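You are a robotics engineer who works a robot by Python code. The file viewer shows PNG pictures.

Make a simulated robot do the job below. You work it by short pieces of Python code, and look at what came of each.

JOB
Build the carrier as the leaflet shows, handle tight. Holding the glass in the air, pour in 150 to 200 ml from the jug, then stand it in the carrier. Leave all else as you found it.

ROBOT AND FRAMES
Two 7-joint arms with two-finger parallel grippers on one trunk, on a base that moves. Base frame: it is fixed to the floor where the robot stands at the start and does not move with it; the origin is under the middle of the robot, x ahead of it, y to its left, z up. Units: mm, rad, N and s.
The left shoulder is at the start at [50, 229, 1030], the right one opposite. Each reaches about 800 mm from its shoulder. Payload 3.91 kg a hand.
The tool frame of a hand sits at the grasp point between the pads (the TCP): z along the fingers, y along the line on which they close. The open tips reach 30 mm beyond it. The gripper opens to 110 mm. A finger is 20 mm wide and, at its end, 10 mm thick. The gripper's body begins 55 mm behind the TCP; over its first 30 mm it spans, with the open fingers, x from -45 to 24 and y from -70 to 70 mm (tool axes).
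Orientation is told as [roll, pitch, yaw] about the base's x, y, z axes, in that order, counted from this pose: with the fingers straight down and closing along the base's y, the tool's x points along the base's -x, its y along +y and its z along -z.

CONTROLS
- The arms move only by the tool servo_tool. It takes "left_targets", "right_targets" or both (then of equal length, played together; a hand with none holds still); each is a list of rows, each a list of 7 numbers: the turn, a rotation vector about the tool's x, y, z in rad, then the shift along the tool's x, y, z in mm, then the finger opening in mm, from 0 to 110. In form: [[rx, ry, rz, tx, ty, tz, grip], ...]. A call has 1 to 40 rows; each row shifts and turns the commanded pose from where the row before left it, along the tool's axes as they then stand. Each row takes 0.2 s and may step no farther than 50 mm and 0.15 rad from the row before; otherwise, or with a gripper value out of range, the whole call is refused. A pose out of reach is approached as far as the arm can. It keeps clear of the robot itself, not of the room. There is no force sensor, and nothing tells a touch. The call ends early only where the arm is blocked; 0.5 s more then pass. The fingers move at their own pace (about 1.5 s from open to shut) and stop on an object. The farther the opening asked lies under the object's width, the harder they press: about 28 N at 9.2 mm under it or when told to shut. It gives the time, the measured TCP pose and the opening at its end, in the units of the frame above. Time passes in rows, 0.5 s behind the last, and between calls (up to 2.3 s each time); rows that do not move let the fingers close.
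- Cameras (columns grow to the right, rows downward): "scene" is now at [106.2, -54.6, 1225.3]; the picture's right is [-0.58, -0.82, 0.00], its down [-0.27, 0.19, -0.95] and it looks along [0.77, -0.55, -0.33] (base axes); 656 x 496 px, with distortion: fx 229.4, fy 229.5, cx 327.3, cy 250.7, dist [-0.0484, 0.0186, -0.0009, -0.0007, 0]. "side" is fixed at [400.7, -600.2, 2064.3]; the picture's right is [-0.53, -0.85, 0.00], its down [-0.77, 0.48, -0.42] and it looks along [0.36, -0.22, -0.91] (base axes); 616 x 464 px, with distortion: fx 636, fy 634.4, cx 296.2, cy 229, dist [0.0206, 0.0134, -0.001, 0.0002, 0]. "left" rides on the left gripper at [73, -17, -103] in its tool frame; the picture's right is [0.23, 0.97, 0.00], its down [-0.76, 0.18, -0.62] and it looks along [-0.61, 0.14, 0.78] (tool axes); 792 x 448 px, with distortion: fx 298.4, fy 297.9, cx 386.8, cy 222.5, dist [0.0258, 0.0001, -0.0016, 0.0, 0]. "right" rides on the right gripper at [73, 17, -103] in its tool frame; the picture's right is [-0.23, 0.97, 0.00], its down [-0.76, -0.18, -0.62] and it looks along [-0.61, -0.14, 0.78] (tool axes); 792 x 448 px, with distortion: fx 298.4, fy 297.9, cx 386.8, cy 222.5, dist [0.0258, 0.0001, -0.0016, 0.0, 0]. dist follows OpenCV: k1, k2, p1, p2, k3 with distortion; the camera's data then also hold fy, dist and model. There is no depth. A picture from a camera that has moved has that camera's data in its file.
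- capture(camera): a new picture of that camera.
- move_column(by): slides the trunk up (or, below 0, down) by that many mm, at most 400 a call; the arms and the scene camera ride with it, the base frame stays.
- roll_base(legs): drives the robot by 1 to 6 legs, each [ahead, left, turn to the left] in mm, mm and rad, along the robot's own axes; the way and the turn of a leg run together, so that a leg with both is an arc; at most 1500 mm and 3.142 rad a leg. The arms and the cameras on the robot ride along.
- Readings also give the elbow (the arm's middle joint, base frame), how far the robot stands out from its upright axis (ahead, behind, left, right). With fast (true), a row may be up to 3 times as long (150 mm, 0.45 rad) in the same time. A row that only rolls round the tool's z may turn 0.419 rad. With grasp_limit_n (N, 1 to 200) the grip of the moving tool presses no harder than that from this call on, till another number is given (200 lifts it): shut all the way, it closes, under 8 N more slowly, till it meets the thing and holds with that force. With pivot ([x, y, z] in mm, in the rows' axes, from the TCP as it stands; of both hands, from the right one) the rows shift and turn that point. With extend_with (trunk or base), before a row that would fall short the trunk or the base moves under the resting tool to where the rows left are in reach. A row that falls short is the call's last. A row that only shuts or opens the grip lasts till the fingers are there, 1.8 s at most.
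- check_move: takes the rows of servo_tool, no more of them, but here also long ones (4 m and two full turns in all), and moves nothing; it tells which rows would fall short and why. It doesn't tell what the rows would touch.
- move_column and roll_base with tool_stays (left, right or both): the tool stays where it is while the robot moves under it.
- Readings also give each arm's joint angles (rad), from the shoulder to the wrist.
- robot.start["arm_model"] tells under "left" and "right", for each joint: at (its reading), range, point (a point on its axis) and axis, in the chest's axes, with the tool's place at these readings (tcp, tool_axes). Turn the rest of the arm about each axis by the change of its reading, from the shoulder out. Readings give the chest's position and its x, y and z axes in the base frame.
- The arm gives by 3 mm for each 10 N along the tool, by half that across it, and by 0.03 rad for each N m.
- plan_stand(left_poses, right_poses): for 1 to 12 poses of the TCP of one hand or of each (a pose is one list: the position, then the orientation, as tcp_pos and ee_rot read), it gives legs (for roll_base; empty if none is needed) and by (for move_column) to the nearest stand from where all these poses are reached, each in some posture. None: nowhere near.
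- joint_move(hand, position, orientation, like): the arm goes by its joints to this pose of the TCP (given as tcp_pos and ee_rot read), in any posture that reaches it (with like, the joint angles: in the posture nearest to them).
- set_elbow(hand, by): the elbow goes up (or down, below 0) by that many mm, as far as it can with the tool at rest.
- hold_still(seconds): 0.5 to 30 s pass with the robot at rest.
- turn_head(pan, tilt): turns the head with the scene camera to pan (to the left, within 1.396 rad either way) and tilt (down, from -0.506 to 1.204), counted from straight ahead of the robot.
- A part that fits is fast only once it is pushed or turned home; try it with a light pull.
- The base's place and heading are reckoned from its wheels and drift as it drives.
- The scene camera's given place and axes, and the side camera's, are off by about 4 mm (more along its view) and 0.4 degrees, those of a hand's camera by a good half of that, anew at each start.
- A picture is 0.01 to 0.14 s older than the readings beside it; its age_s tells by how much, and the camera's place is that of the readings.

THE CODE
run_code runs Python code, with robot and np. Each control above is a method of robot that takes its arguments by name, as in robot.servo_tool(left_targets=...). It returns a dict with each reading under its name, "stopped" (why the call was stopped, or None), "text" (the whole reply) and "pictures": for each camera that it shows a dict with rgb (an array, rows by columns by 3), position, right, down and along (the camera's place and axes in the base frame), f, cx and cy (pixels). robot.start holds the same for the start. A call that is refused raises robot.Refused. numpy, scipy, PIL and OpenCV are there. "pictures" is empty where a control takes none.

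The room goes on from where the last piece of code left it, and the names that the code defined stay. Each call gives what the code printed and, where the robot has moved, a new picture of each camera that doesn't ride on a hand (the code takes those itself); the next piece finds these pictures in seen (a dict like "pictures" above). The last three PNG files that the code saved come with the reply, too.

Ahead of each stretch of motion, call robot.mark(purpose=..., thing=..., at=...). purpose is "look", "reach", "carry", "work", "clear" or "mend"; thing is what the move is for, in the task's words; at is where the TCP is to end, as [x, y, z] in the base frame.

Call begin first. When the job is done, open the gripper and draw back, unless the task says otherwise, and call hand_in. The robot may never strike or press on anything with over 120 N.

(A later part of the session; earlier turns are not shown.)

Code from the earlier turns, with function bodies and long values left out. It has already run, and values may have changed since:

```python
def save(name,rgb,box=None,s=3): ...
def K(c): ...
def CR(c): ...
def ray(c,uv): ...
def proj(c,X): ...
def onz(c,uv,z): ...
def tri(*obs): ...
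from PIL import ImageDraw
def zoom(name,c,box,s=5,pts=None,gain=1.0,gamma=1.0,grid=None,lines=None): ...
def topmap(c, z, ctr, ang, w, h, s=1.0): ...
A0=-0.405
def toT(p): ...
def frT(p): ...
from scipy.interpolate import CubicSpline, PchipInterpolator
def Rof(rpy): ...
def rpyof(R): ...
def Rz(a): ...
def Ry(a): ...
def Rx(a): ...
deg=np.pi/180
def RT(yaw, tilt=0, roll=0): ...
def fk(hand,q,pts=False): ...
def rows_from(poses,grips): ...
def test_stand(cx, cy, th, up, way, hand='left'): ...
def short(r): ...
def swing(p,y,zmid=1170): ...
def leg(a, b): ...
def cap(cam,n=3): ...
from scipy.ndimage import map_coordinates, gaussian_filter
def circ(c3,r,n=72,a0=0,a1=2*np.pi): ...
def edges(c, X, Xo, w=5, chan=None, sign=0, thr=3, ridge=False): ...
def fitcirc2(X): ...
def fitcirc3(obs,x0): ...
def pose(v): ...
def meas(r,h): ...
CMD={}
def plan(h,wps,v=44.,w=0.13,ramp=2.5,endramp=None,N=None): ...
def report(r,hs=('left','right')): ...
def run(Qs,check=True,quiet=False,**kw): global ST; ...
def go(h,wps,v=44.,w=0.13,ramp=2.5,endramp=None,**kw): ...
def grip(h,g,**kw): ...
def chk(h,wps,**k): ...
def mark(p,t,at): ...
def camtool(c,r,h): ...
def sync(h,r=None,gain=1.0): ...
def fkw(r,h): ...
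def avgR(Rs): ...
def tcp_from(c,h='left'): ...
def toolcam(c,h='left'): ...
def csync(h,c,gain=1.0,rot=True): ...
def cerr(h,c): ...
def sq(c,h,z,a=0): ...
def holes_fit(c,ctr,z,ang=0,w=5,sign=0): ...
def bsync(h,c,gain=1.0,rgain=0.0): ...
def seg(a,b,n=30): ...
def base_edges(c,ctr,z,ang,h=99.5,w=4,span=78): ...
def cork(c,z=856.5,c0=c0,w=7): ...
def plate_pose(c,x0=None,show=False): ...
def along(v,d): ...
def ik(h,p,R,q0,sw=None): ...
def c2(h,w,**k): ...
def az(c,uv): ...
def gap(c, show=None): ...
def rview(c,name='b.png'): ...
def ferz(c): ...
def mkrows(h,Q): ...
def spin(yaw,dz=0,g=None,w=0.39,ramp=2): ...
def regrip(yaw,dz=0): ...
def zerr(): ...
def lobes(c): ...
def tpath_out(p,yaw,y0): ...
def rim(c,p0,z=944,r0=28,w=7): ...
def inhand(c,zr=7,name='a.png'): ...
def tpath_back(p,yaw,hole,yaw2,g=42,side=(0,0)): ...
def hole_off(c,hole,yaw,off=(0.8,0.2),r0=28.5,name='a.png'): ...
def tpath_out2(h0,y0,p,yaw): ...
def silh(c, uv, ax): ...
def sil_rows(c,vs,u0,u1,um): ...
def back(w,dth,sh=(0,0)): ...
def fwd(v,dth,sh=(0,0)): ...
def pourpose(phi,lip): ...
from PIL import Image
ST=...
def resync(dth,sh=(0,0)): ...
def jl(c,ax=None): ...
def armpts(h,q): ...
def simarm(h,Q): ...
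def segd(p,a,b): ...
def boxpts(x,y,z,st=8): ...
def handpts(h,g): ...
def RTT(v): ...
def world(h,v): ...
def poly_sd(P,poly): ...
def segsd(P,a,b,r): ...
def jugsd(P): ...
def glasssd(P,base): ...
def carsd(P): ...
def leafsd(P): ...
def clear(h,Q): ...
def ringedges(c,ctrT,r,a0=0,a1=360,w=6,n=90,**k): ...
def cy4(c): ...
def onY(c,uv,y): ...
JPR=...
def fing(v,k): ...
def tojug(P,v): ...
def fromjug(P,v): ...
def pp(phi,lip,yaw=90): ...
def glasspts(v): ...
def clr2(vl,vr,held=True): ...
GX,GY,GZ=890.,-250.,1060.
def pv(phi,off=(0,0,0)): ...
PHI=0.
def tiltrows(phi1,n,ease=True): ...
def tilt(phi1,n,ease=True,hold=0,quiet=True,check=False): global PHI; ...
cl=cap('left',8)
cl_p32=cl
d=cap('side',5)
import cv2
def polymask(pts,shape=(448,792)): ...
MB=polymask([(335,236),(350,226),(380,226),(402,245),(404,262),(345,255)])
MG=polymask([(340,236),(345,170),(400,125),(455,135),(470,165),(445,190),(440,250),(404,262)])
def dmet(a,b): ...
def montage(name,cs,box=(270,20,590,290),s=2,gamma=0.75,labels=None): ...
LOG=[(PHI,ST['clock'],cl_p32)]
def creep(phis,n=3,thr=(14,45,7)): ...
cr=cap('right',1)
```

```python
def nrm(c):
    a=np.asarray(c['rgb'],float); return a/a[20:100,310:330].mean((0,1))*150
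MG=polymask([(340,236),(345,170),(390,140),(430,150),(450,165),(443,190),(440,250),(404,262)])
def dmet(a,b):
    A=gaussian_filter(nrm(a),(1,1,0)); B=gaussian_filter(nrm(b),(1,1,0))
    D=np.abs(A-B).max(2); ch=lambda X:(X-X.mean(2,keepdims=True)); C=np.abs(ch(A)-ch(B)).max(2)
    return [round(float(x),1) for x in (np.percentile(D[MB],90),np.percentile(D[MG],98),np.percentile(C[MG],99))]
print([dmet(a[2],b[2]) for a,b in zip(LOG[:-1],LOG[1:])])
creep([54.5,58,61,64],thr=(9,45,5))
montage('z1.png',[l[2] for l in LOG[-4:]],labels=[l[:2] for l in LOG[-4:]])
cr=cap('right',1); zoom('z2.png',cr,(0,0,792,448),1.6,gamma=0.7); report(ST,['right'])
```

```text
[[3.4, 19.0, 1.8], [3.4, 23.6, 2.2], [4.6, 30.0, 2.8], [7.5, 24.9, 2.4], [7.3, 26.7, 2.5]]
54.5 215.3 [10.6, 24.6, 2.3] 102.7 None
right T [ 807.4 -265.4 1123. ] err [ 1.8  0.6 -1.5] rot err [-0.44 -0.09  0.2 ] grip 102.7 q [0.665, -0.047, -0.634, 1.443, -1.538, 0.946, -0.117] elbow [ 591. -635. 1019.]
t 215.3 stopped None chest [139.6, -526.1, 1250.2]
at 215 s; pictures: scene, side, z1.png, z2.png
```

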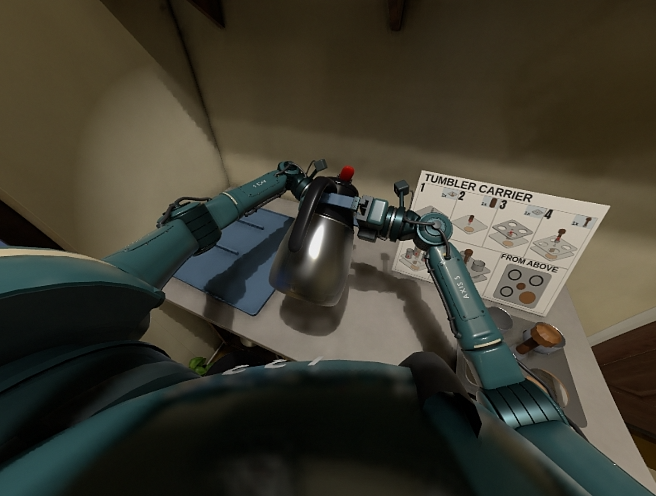

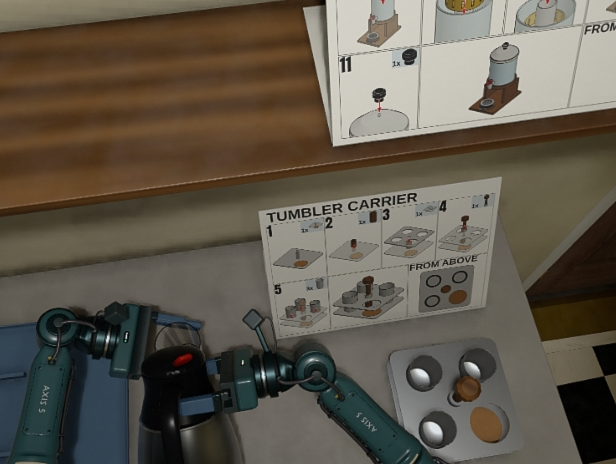

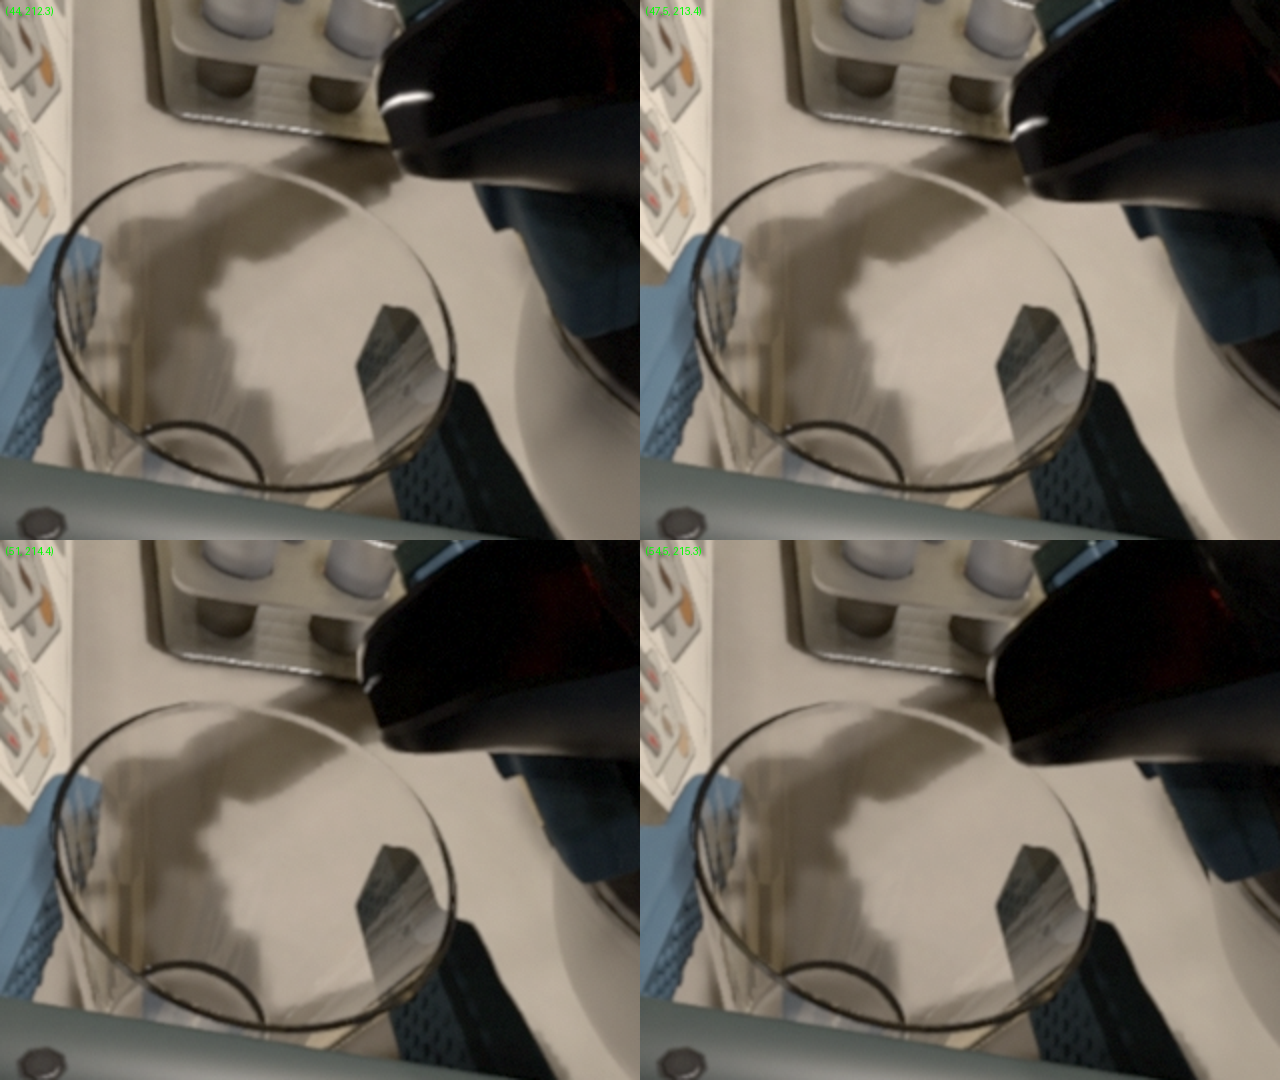

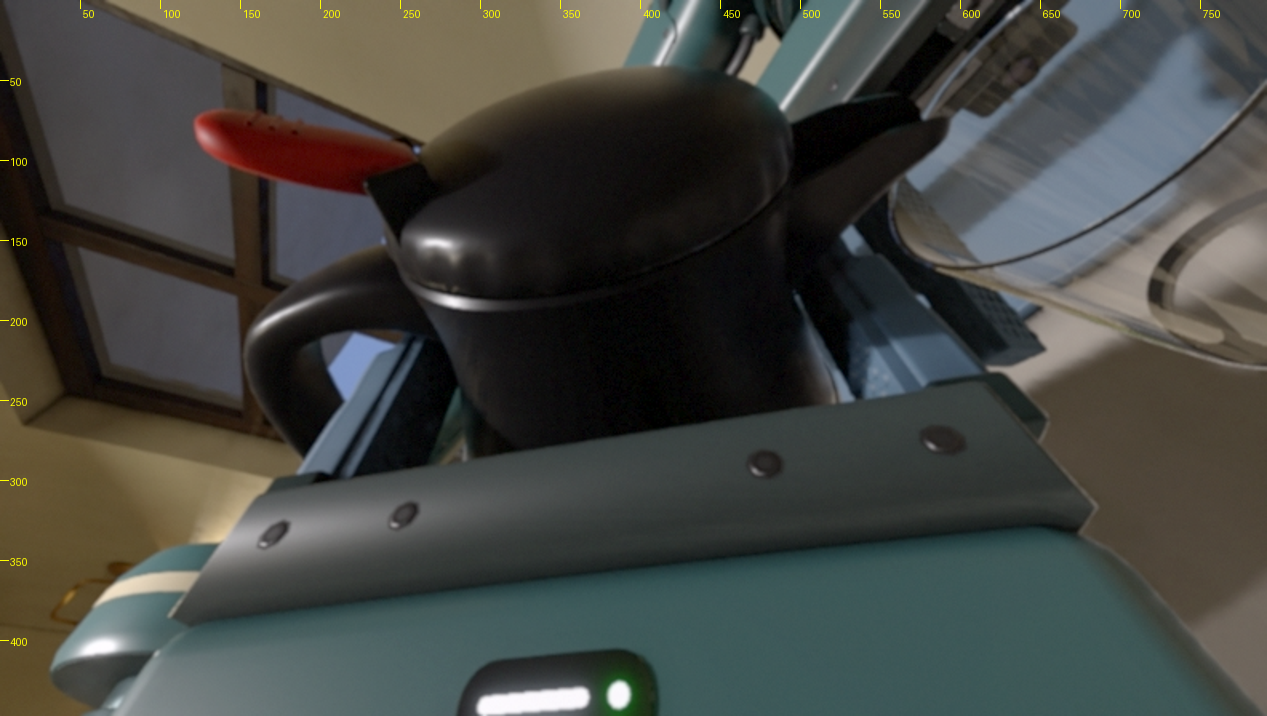

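```python
OFF=np.array([2.,0,0])
creep([58,61,64,67],thr=(17,45,5))
montage('z1.png',[l[2] for l in LOG[-4:]],labels=[l[:2] for l in LOG[-4:]])
cr=cap('right',1); zoom('z2.png',cr,(0,0,792,448),1.6,gamma=0.7); report(ST,['right'])
```

```text
58 216.2 [12.9, 45.0, 3.8] 102.7 None
61 217.1 [9.7, 26.6, 2.5] 102.7 None
64 218.0 [8.0, 14.0, 1.4] 102.7 None
67 218.9 [17.3, 28.3, 2.6] 102.7 None
right T [ 818.9 -265.8 1132.4] err [ 0.7  0.2 -1.1] rot err [-0.51  0.13  0.07] grip 102.7 q [0.71, -0.054, -0.628, 1.4, -1.517, 0.951, 0.105] elbow [ 597. -629. 1023.]
t 218.9 stopped None chest [139.6, -526.2, 1250.2]
at 219 s; pictures: scene, side, z1.png, z2.png
```

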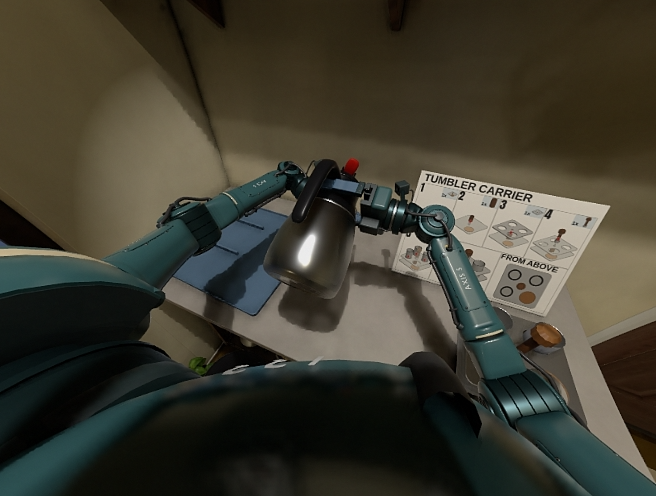

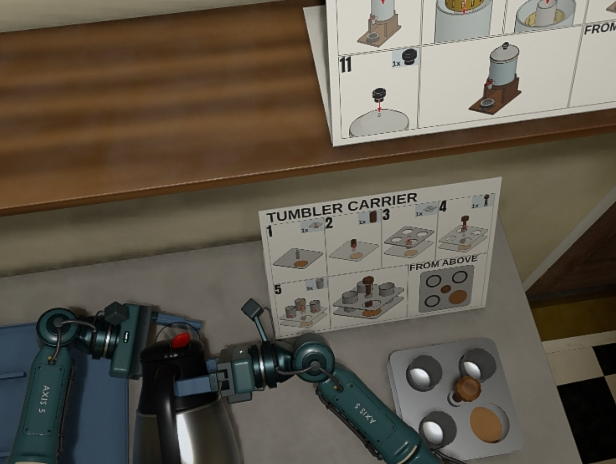

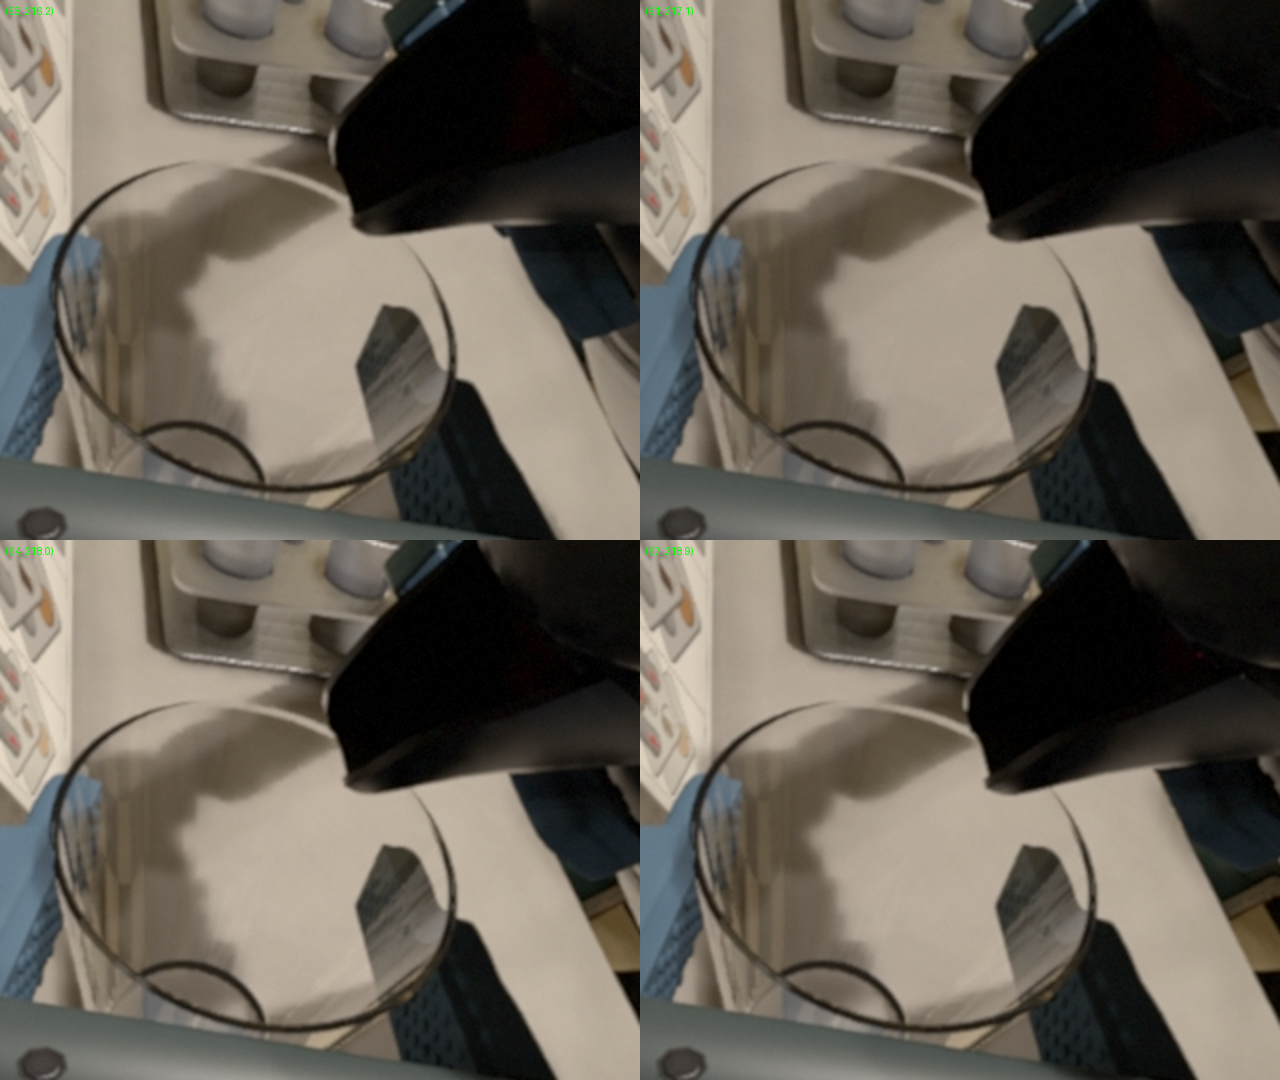

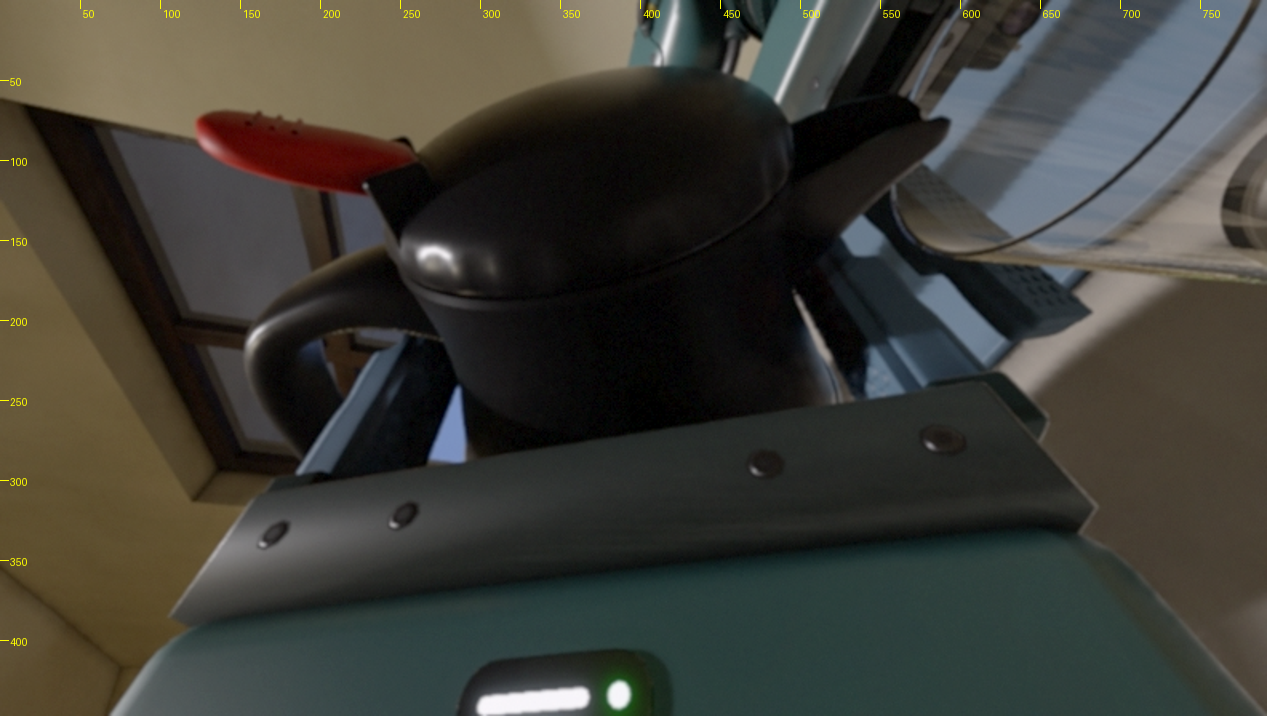

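```python
PATH=np.array([(0,-60,52),(10,-38,55),(20,-22,54),(25,-16,51),(30,-14,46),(40,-13,36),(50,-13,27),(60,-13,21),(70,-13,18),(80,-13,18),(90,-14,19),(100,-15,21),(115,-16,24)],float)
fP=PchipInterpolator(PATH[:,0],PATH[:,1:])
def pv(phi,off=(0,0,0)): 
    dx,dz=fP(np.clip(phi,0,115)); return pp(phi,np.array((GX+dx,GY,GZ+dz))+off)
gpv=np.r_[CMD['left'],70]
for phi in(67,75,85,90,95,100,105,110):
    v=pv(phi,OFF); dd=jugsd(tojug(world('left',gpv),v)); k=dd.argmin(); print(phi,clr2(gpv,v),handpts('left',70)[k].round(),tojug(world('left',gpv),v)[k].round())
print(robot.check_move(right_targets=mkrows('right',np.array([pv(p,OFF) for p in range(70,111,4)])))['text'])
creep([69.5,72,74.5,77],thr=(22,45,5))
montage('z1.png',[l[2] for l in LOG[-4:]],labels=[l[:2] for l in LOG[-4:]])
cr=cap('right',1); zoom('z2.png',cr,(0,0,792,448),1.6,gamma=0.7); report(ST,['right'])
```

```text
67 [21, 27, 22, 34] [ 24.  70. -55.] [  56.   57. 1032.]
75 [21, 24, 26, 39] [ 90.   8. -90.] [   6.   54. 1109.]
85 [21, 12, 31, 43] [100.   8. -90.] [  -7.   51. 1098.]
90 [21, 8, 34, 44] [100.   8. -90.] [  -8.   51. 1091.]
95 [21, 7, 37, 46] [100.   8. -90.] [  -8.   51. 1085.]
100 [22, 6, 40, 47] [100.  -2. -90.] [  -9.   49. 1088.]
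105 [22, 4, 43, 48] [100.  -2. -90.] [  -9.   49. 1081.]
110 [23, 3, 45, 49] [100. -12. -90.] [ -12.   47. 1084.]
every row is in reach
69.5 219.9 [11.8, 25.7, 2.3] 102.7 None
72 221.0 [10.5, 22.6, 2.1] 102.7 None
74.5 221.9 [8.9, 23.8, 2.3] 102.7 None
77 223.0 [10.8, 25.6, 2.4] 102.7 None
right T [ 830.4 -264.6 1141.2] err [ 1.8  1.4 -1.6] rot err [-0.27 -0.07  0.3 ] grip 102.7 q [0.745, -0.077, -0.602, 1.353, -1.513, 0.976, 0.267] elbow [ 603. -626. 1037.]
t 223.0 stopped None chest [139.6, -526.1, 1250.0]
at 223 s; pictures: scene, side, z1.png, z2.png
```

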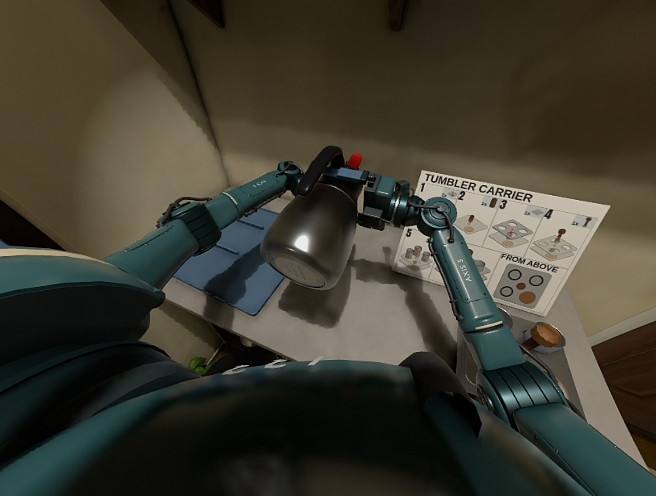

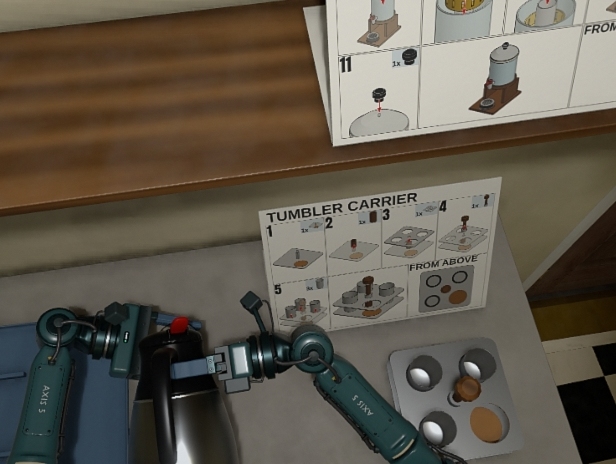

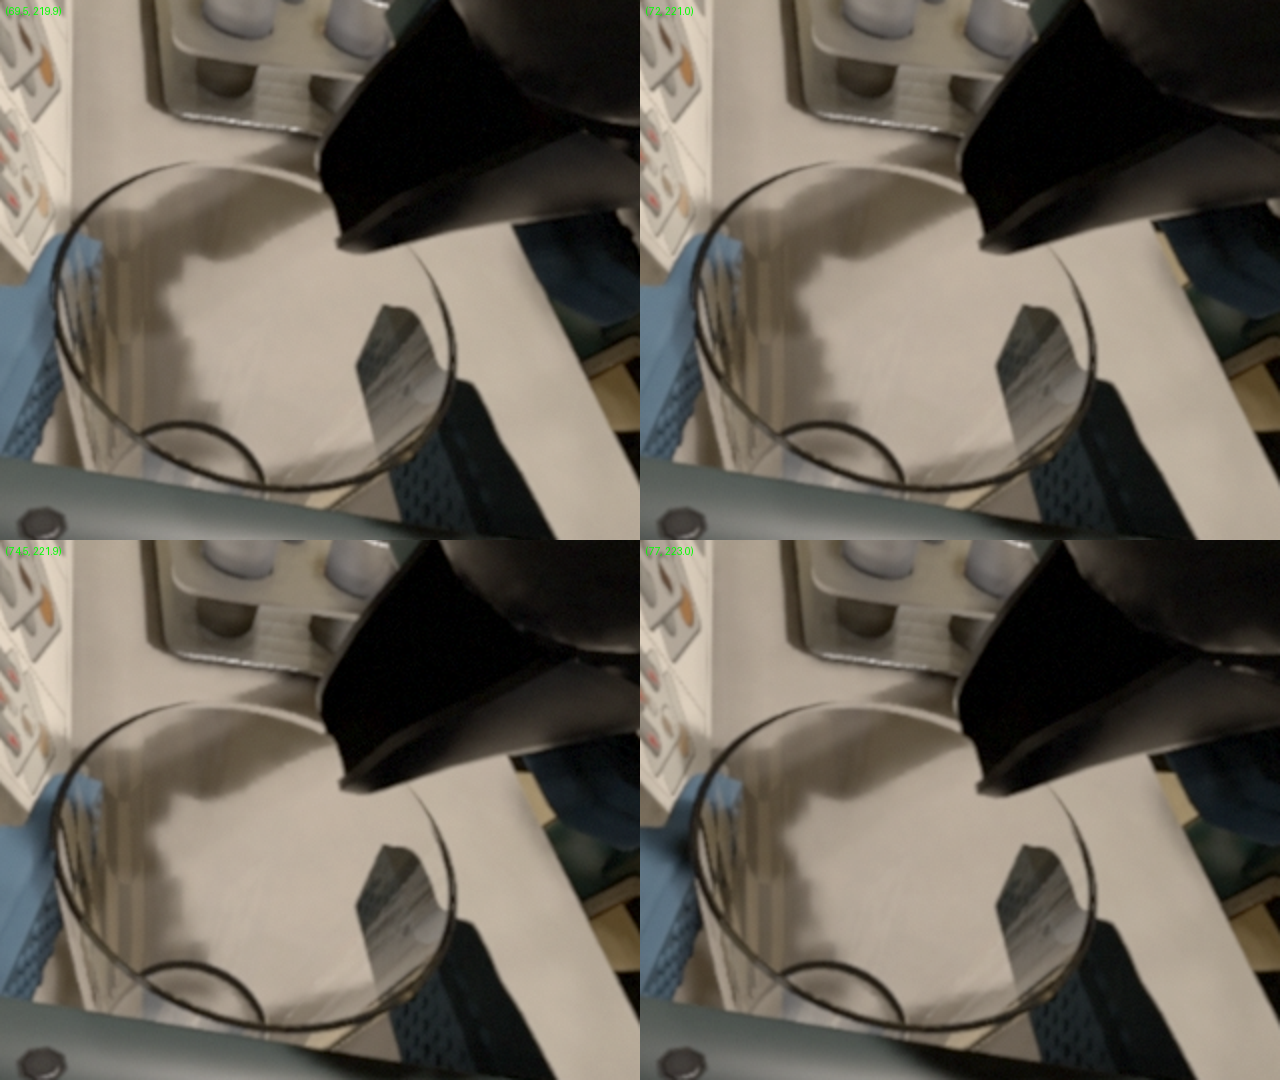

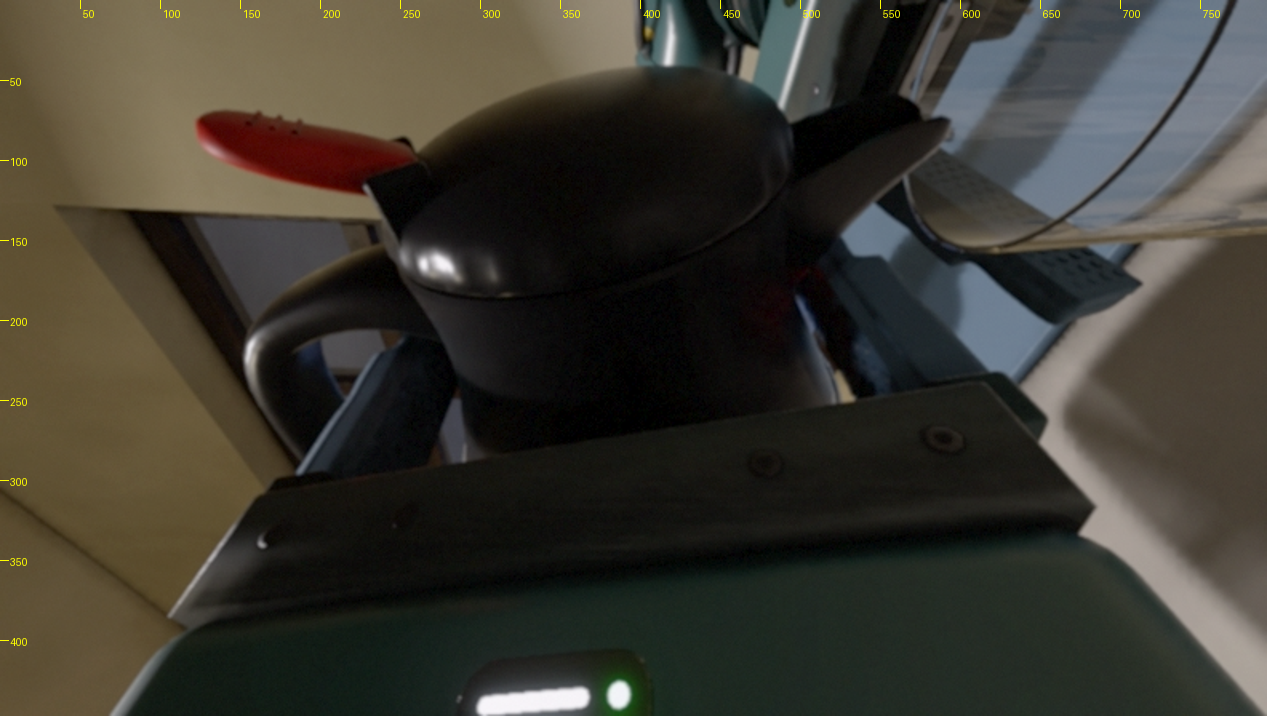

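```python
cr=cap('right',6); cl=cap('left',6); s=cap('scene',4)
zoom('z1.png',cr,(420,40,720,280),4,gamma=0.45)
zoom('z2.png',cl,(250,0,792,330),2.3,gamma=0.5)
zoom('z3.png',s,(220,130,440,350),5,gamma=0.7)
print(robot.hold_still.__doc__ if hasattr(robot.hold_still,'__doc__') else '')
# capacity against tilt for a thin-walled inner shape
g=np.mgrid[-76:77:2,-76:77:2,856:1080:2].reshape(3,-1).T.astype(float)
for wall in(3,8):
    ins=g[poly_sd(np.c_[np.hypot(g[:,0],g[:,1]),g[:,2]],JPR)<-wall]
    for lip in((73.5,1076.5),(42,1074),(42,1050)):
        print(wall,lip,round(len(ins)*.008),[(p,round(((ins[:,2]-lip[1])*np.cos(p*deg)-(ins[:,0]-lip[0])*np.sin(p*deg)<0).sum()*.008)) for p in(60,70,77,80,85,90,95,100)])
```

```text
None
3 (73.5, 1076.5) 2711 [(60, 1334), (70, 716), (77, 359), (80, 231), (85, 69), (90, 0), (95, 0), (100, 0)]
3 (42, 1074) 2711 [(60, 1932), (70, 1384), (77, 978), (80, 809), (85, 550), (90, 336), (95, 129), (100, 20)]
3 (42, 1050) 2711 [(60, 1663), (70, 1179), (77, 849), (80, 713), (85, 506), (90, 336), (95, 160), (100, 53)]
8 (73.5, 1076.5) 2220 [(60, 1083), (70, 551), (77, 252), (80, 149), (85, 28), (90, 0), (95, 0), (100, 0)]
8 (42, 1074) 2220 [(60, 1600), (70, 1127), (77, 774), (80, 629), (85, 407), (90, 228), (95, 64), (100, 1)]
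8 (42, 1050) 2220 [(60, 1369), (70, 950), (77, 665), (80, 548), (85, 370), (90, 228), (95, 86), (100, 14)]
at 223 s; pictures: z1.png, z2.png, z3.png
```

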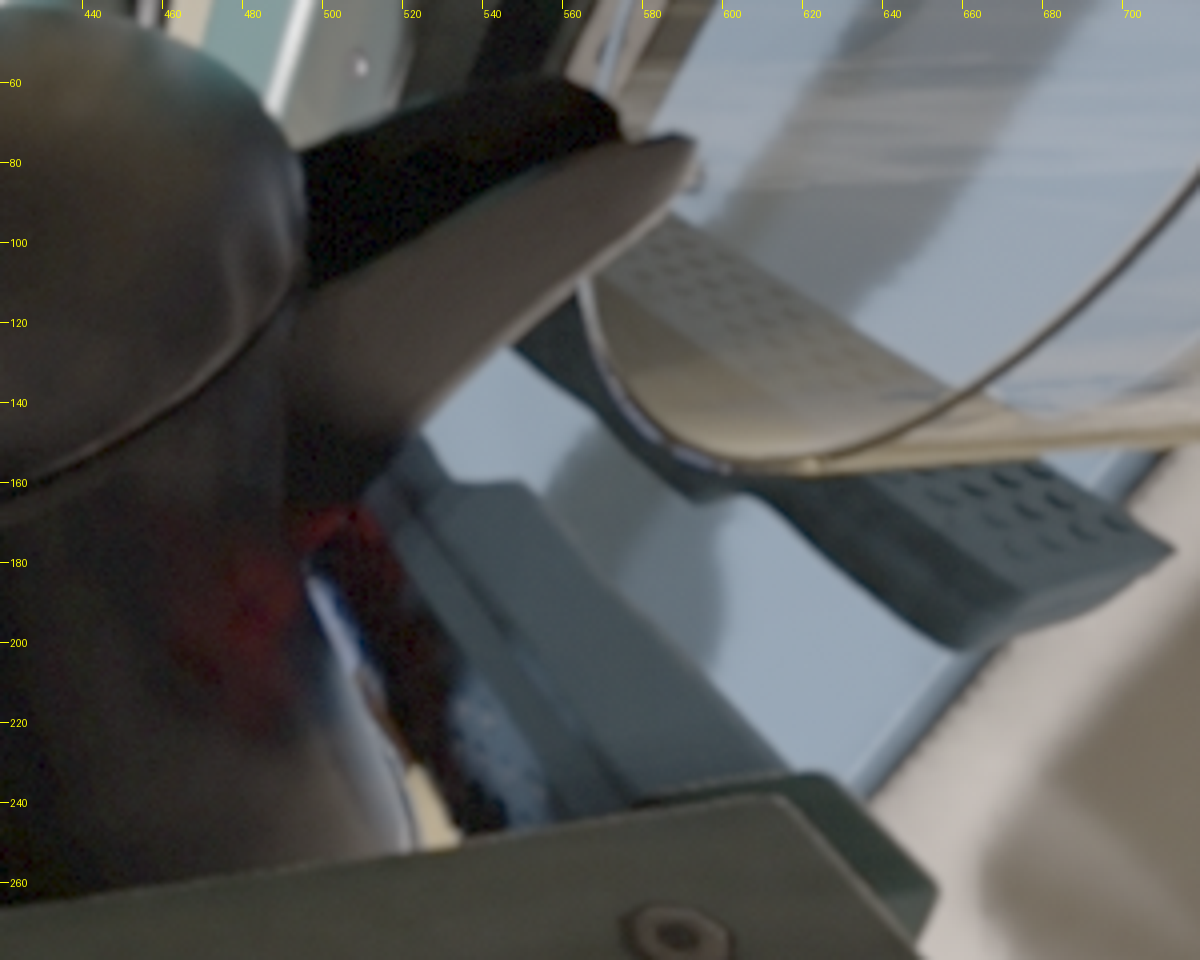

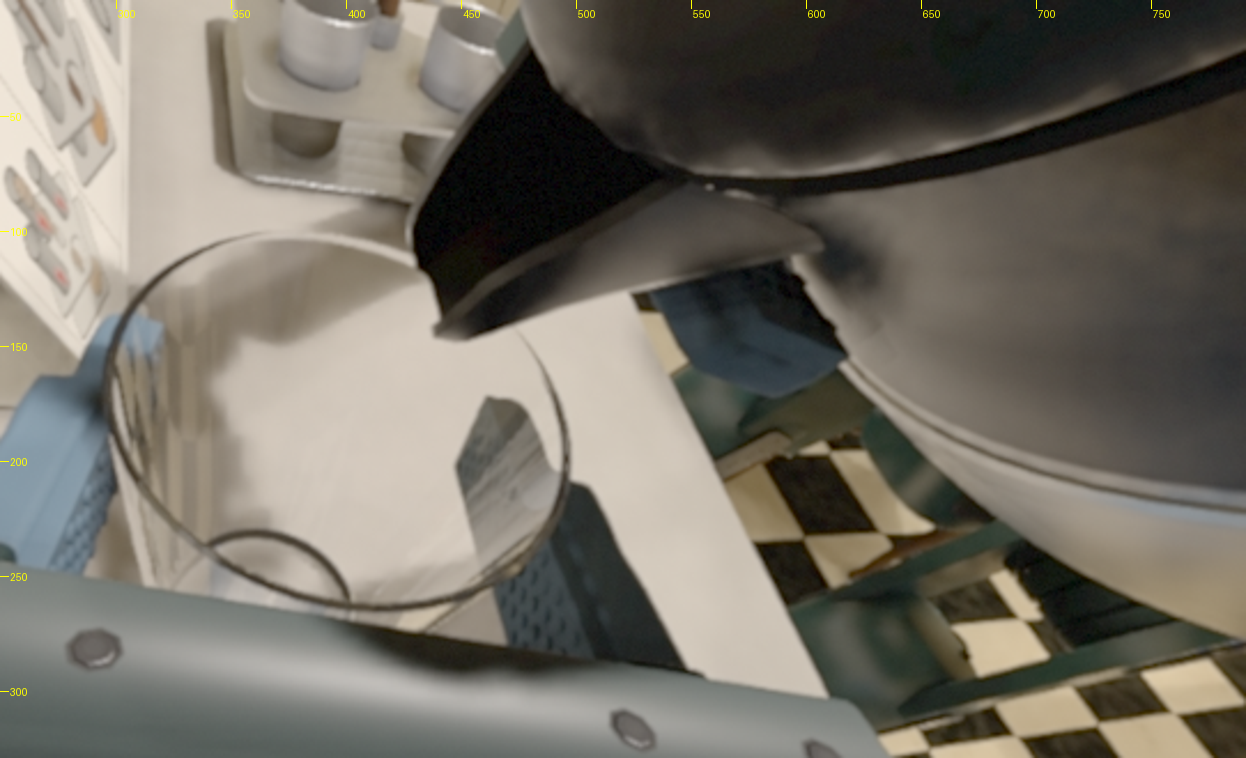

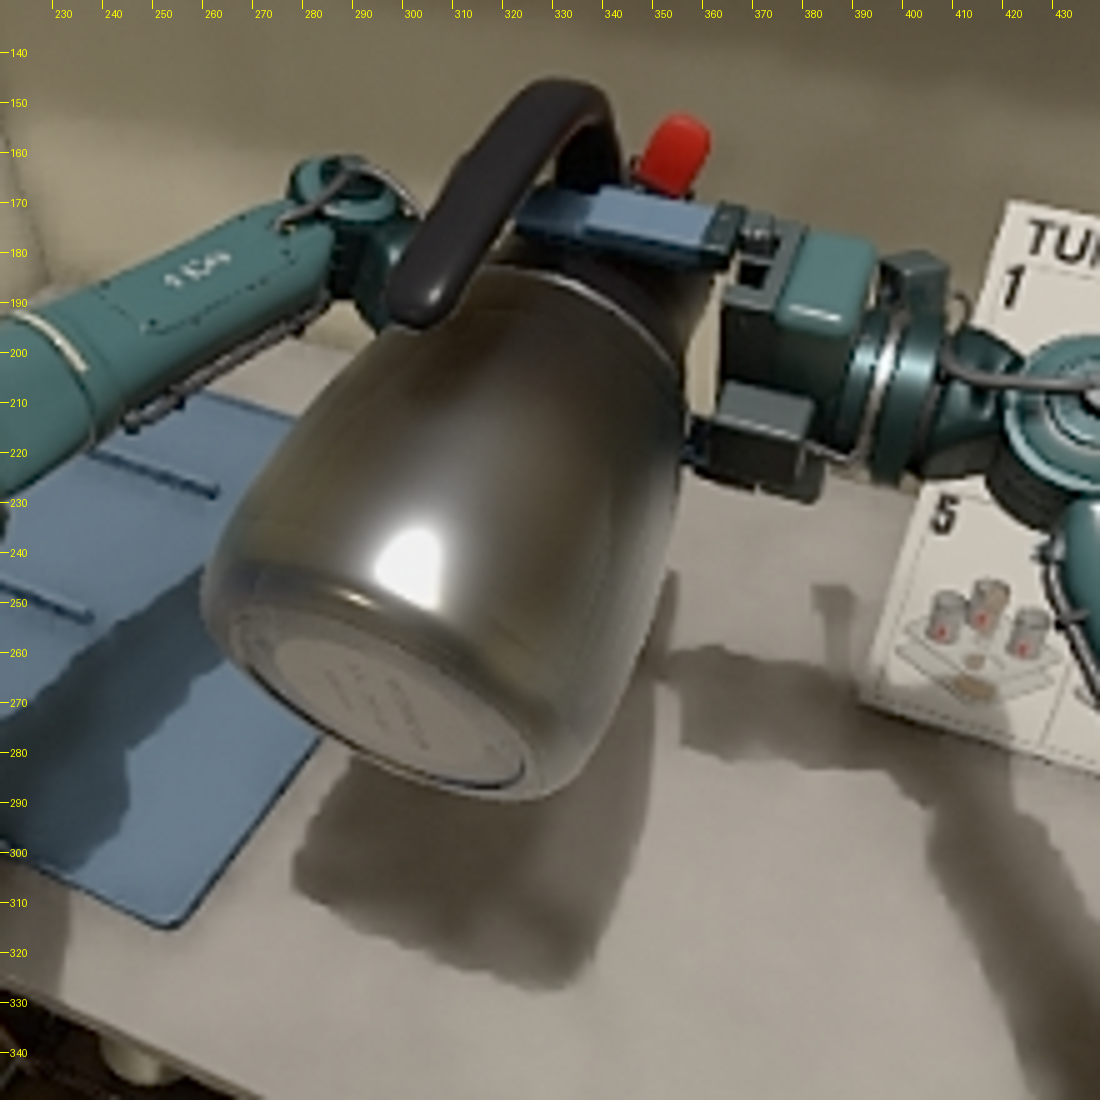

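```python
creep([79.5,82,84.5,87],thr=(22,45,5))
montage('z1.png',[l[2] for l in LOG[-4:]],labels=[l[:2] for l in LOG[-4:]])
cr=cap('right',1); zoom('z2.png',cr,(0,0,792,448),1.6,gamma=0.7); report(ST,['right'])
```

```text
79.5 223.9 [10.3, 19.1, 1.7] 102.7 None
82 224.8 [15.3, 21.8, 2.3] 102.7 None
84.5 226.1 [52.7, 59.6, 5.0] 102.7 None
right T [ 837.4 -264.3 1148.8] err [ 0.2  1.7 -0.3] rot err [-0.44 -0.29  0.25] grip 102.7 q [0.777, -0.08, -0.599, 1.321, -1.497, 0.981, 0.393] elbow [ 613. -625. 1043.]
t 226.1 stopped None chest [139.7, -526.1, 1250.0]
at 227 s; pictures: scene, side, z1.png, z2.png
```

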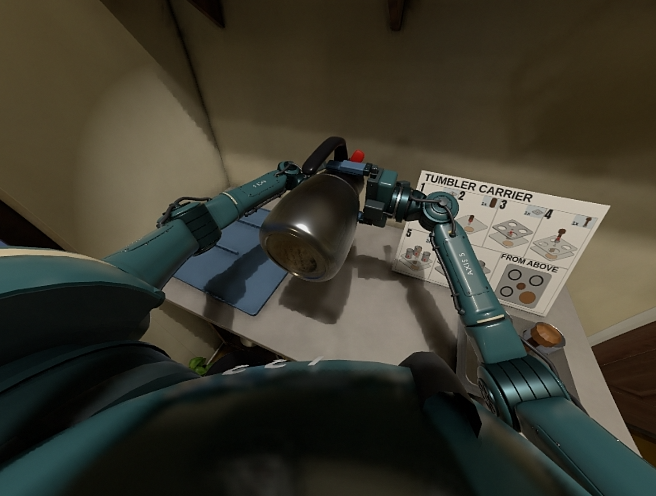

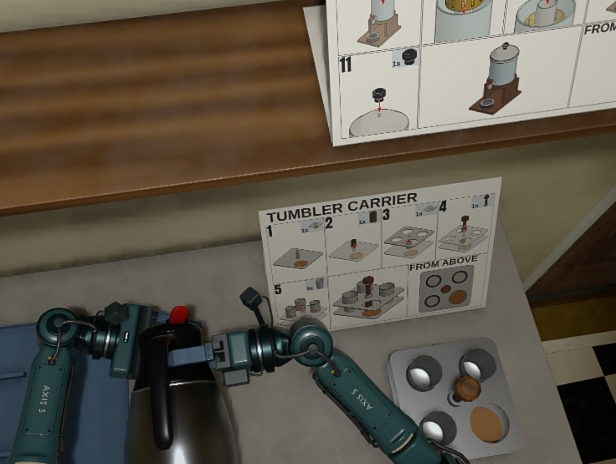

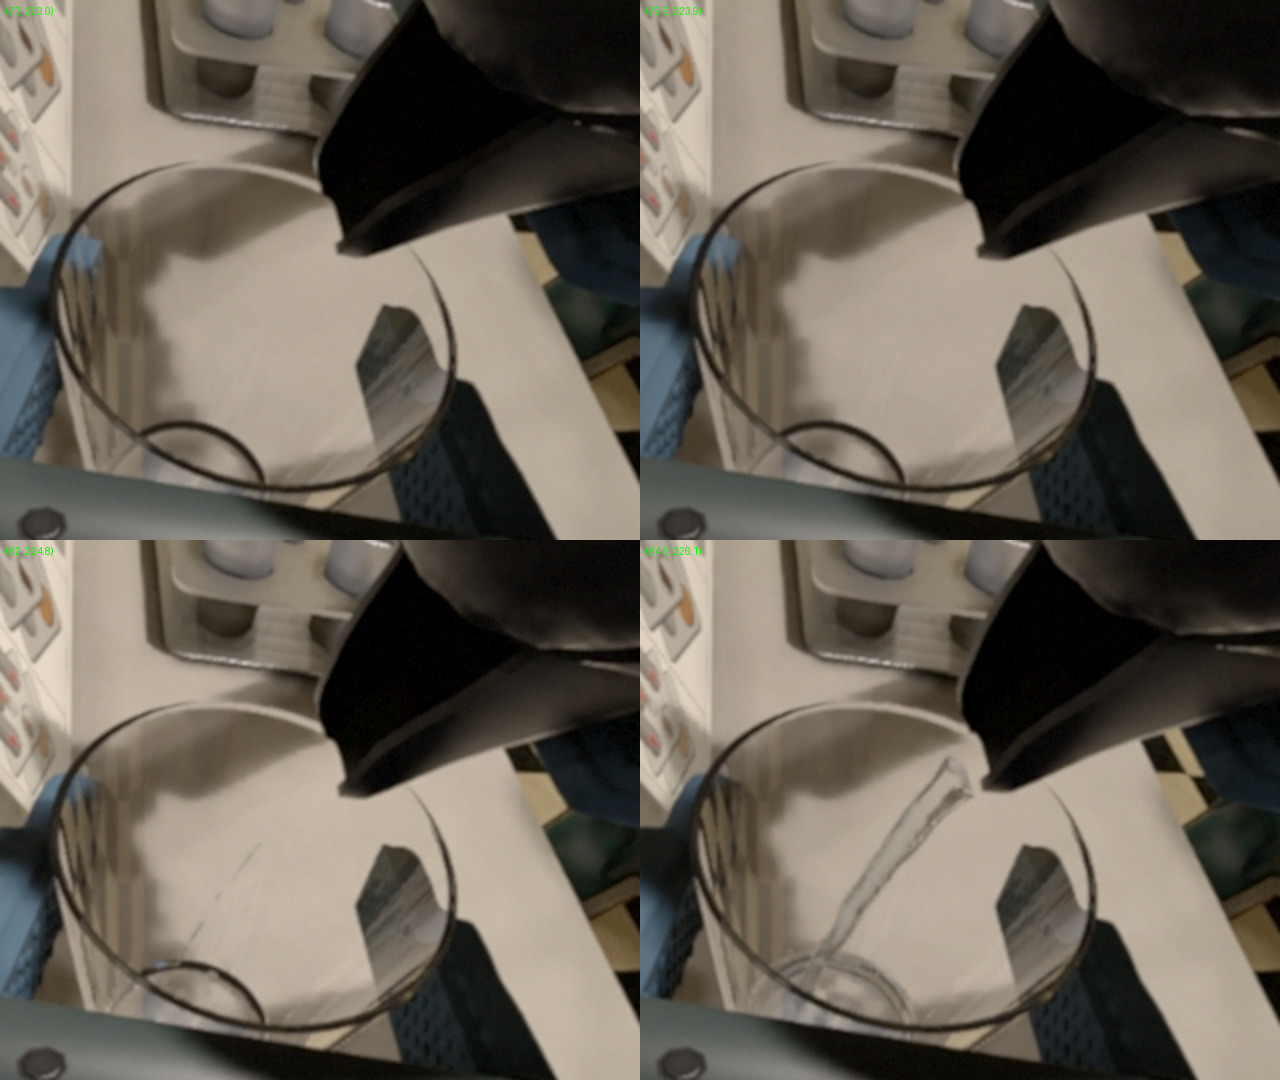

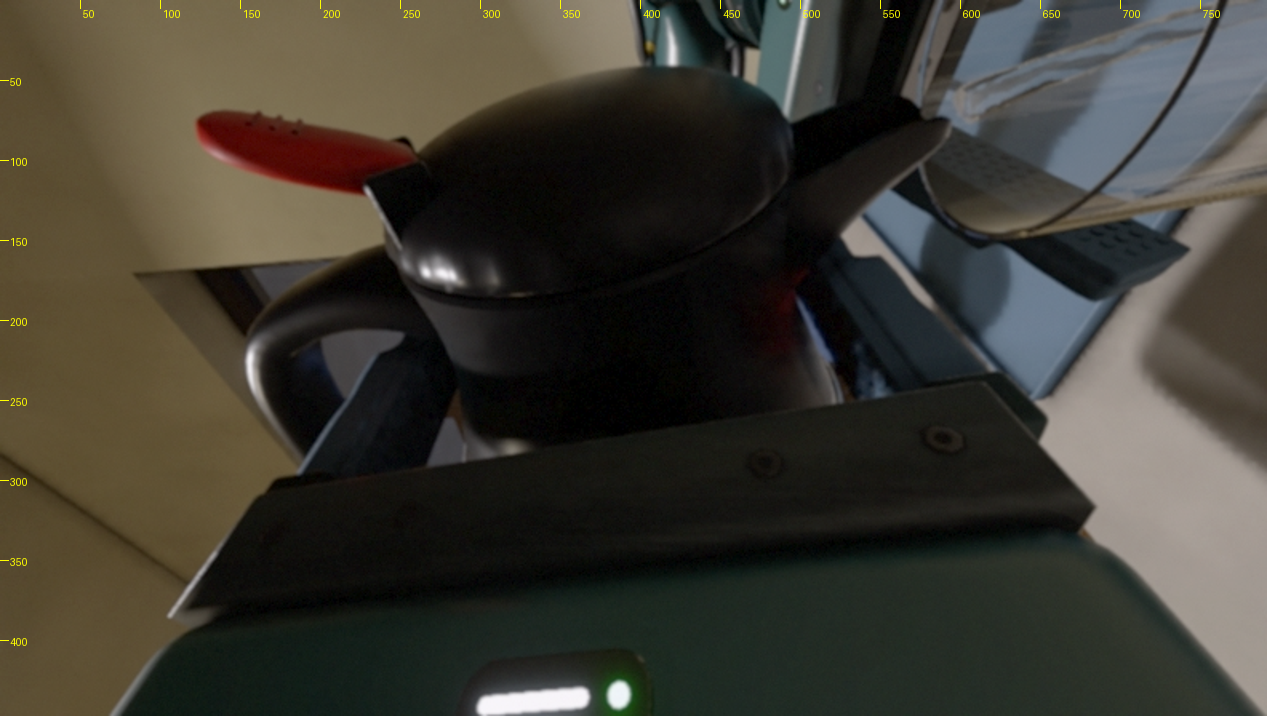

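```python
def snap(tag=None):
    r=robot.capture(camera='left'); c=dict(cl_p32); c['rgb']=r['pictures']['left']['rgb'].astype(float); LOG.append((PHI,r.get('clock'),c)); return c
c=snap(); print(LOG[-1][:2])
pT,_=tcp_from(cl_p32,'left'); pT=toT(pT)
g1=ringedges(cl_p32,(pT[0],pT[1],pT[2]+24),36,w=7,sign=-1,ridge=True,thr=10)
best=min(((abs(fitcirc2(onz(cl_p32,g1,z))[0][2]-36.0),z) for z in pT[2]+np.arange(20,29,.25)))[1]
f,m=fitcirc2(onz(cl_p32,g1,best)); RC=toT(np.r_[f[:2],best]); print(RC-pT,f[2],m)
def rin(h): return 24.9+0.107*h
def vol(h): r=rin(h); return np.pi*h*(24.9**2+24.9*r+r*r)/3000
def lev(h,a0=0,a1=360,n=72,dr=0): return proj(cl_p32,circ(frT(RC+np.array([0,0,h-91.5])),rin(h)+dr,n,A0+a0*deg,A0+a1*deg))
zoom('z1.png',c,(280,90,510,280),5,gamma=0.8,pts=np.vstack([lev(h,200,320,9) for h in(0,10,20,30,40,50,60,70,80)]))
zoom('z2.png',LOG[-2][2],(280,90,510,280),5,gamma=0.8)
```

```text
(84.5, None)
[-0.22307778 -0.85045806 24.5       ] 36.01249231280087 0.12782048411654756
at 230 s; pictures: z1.png, z2.png
```

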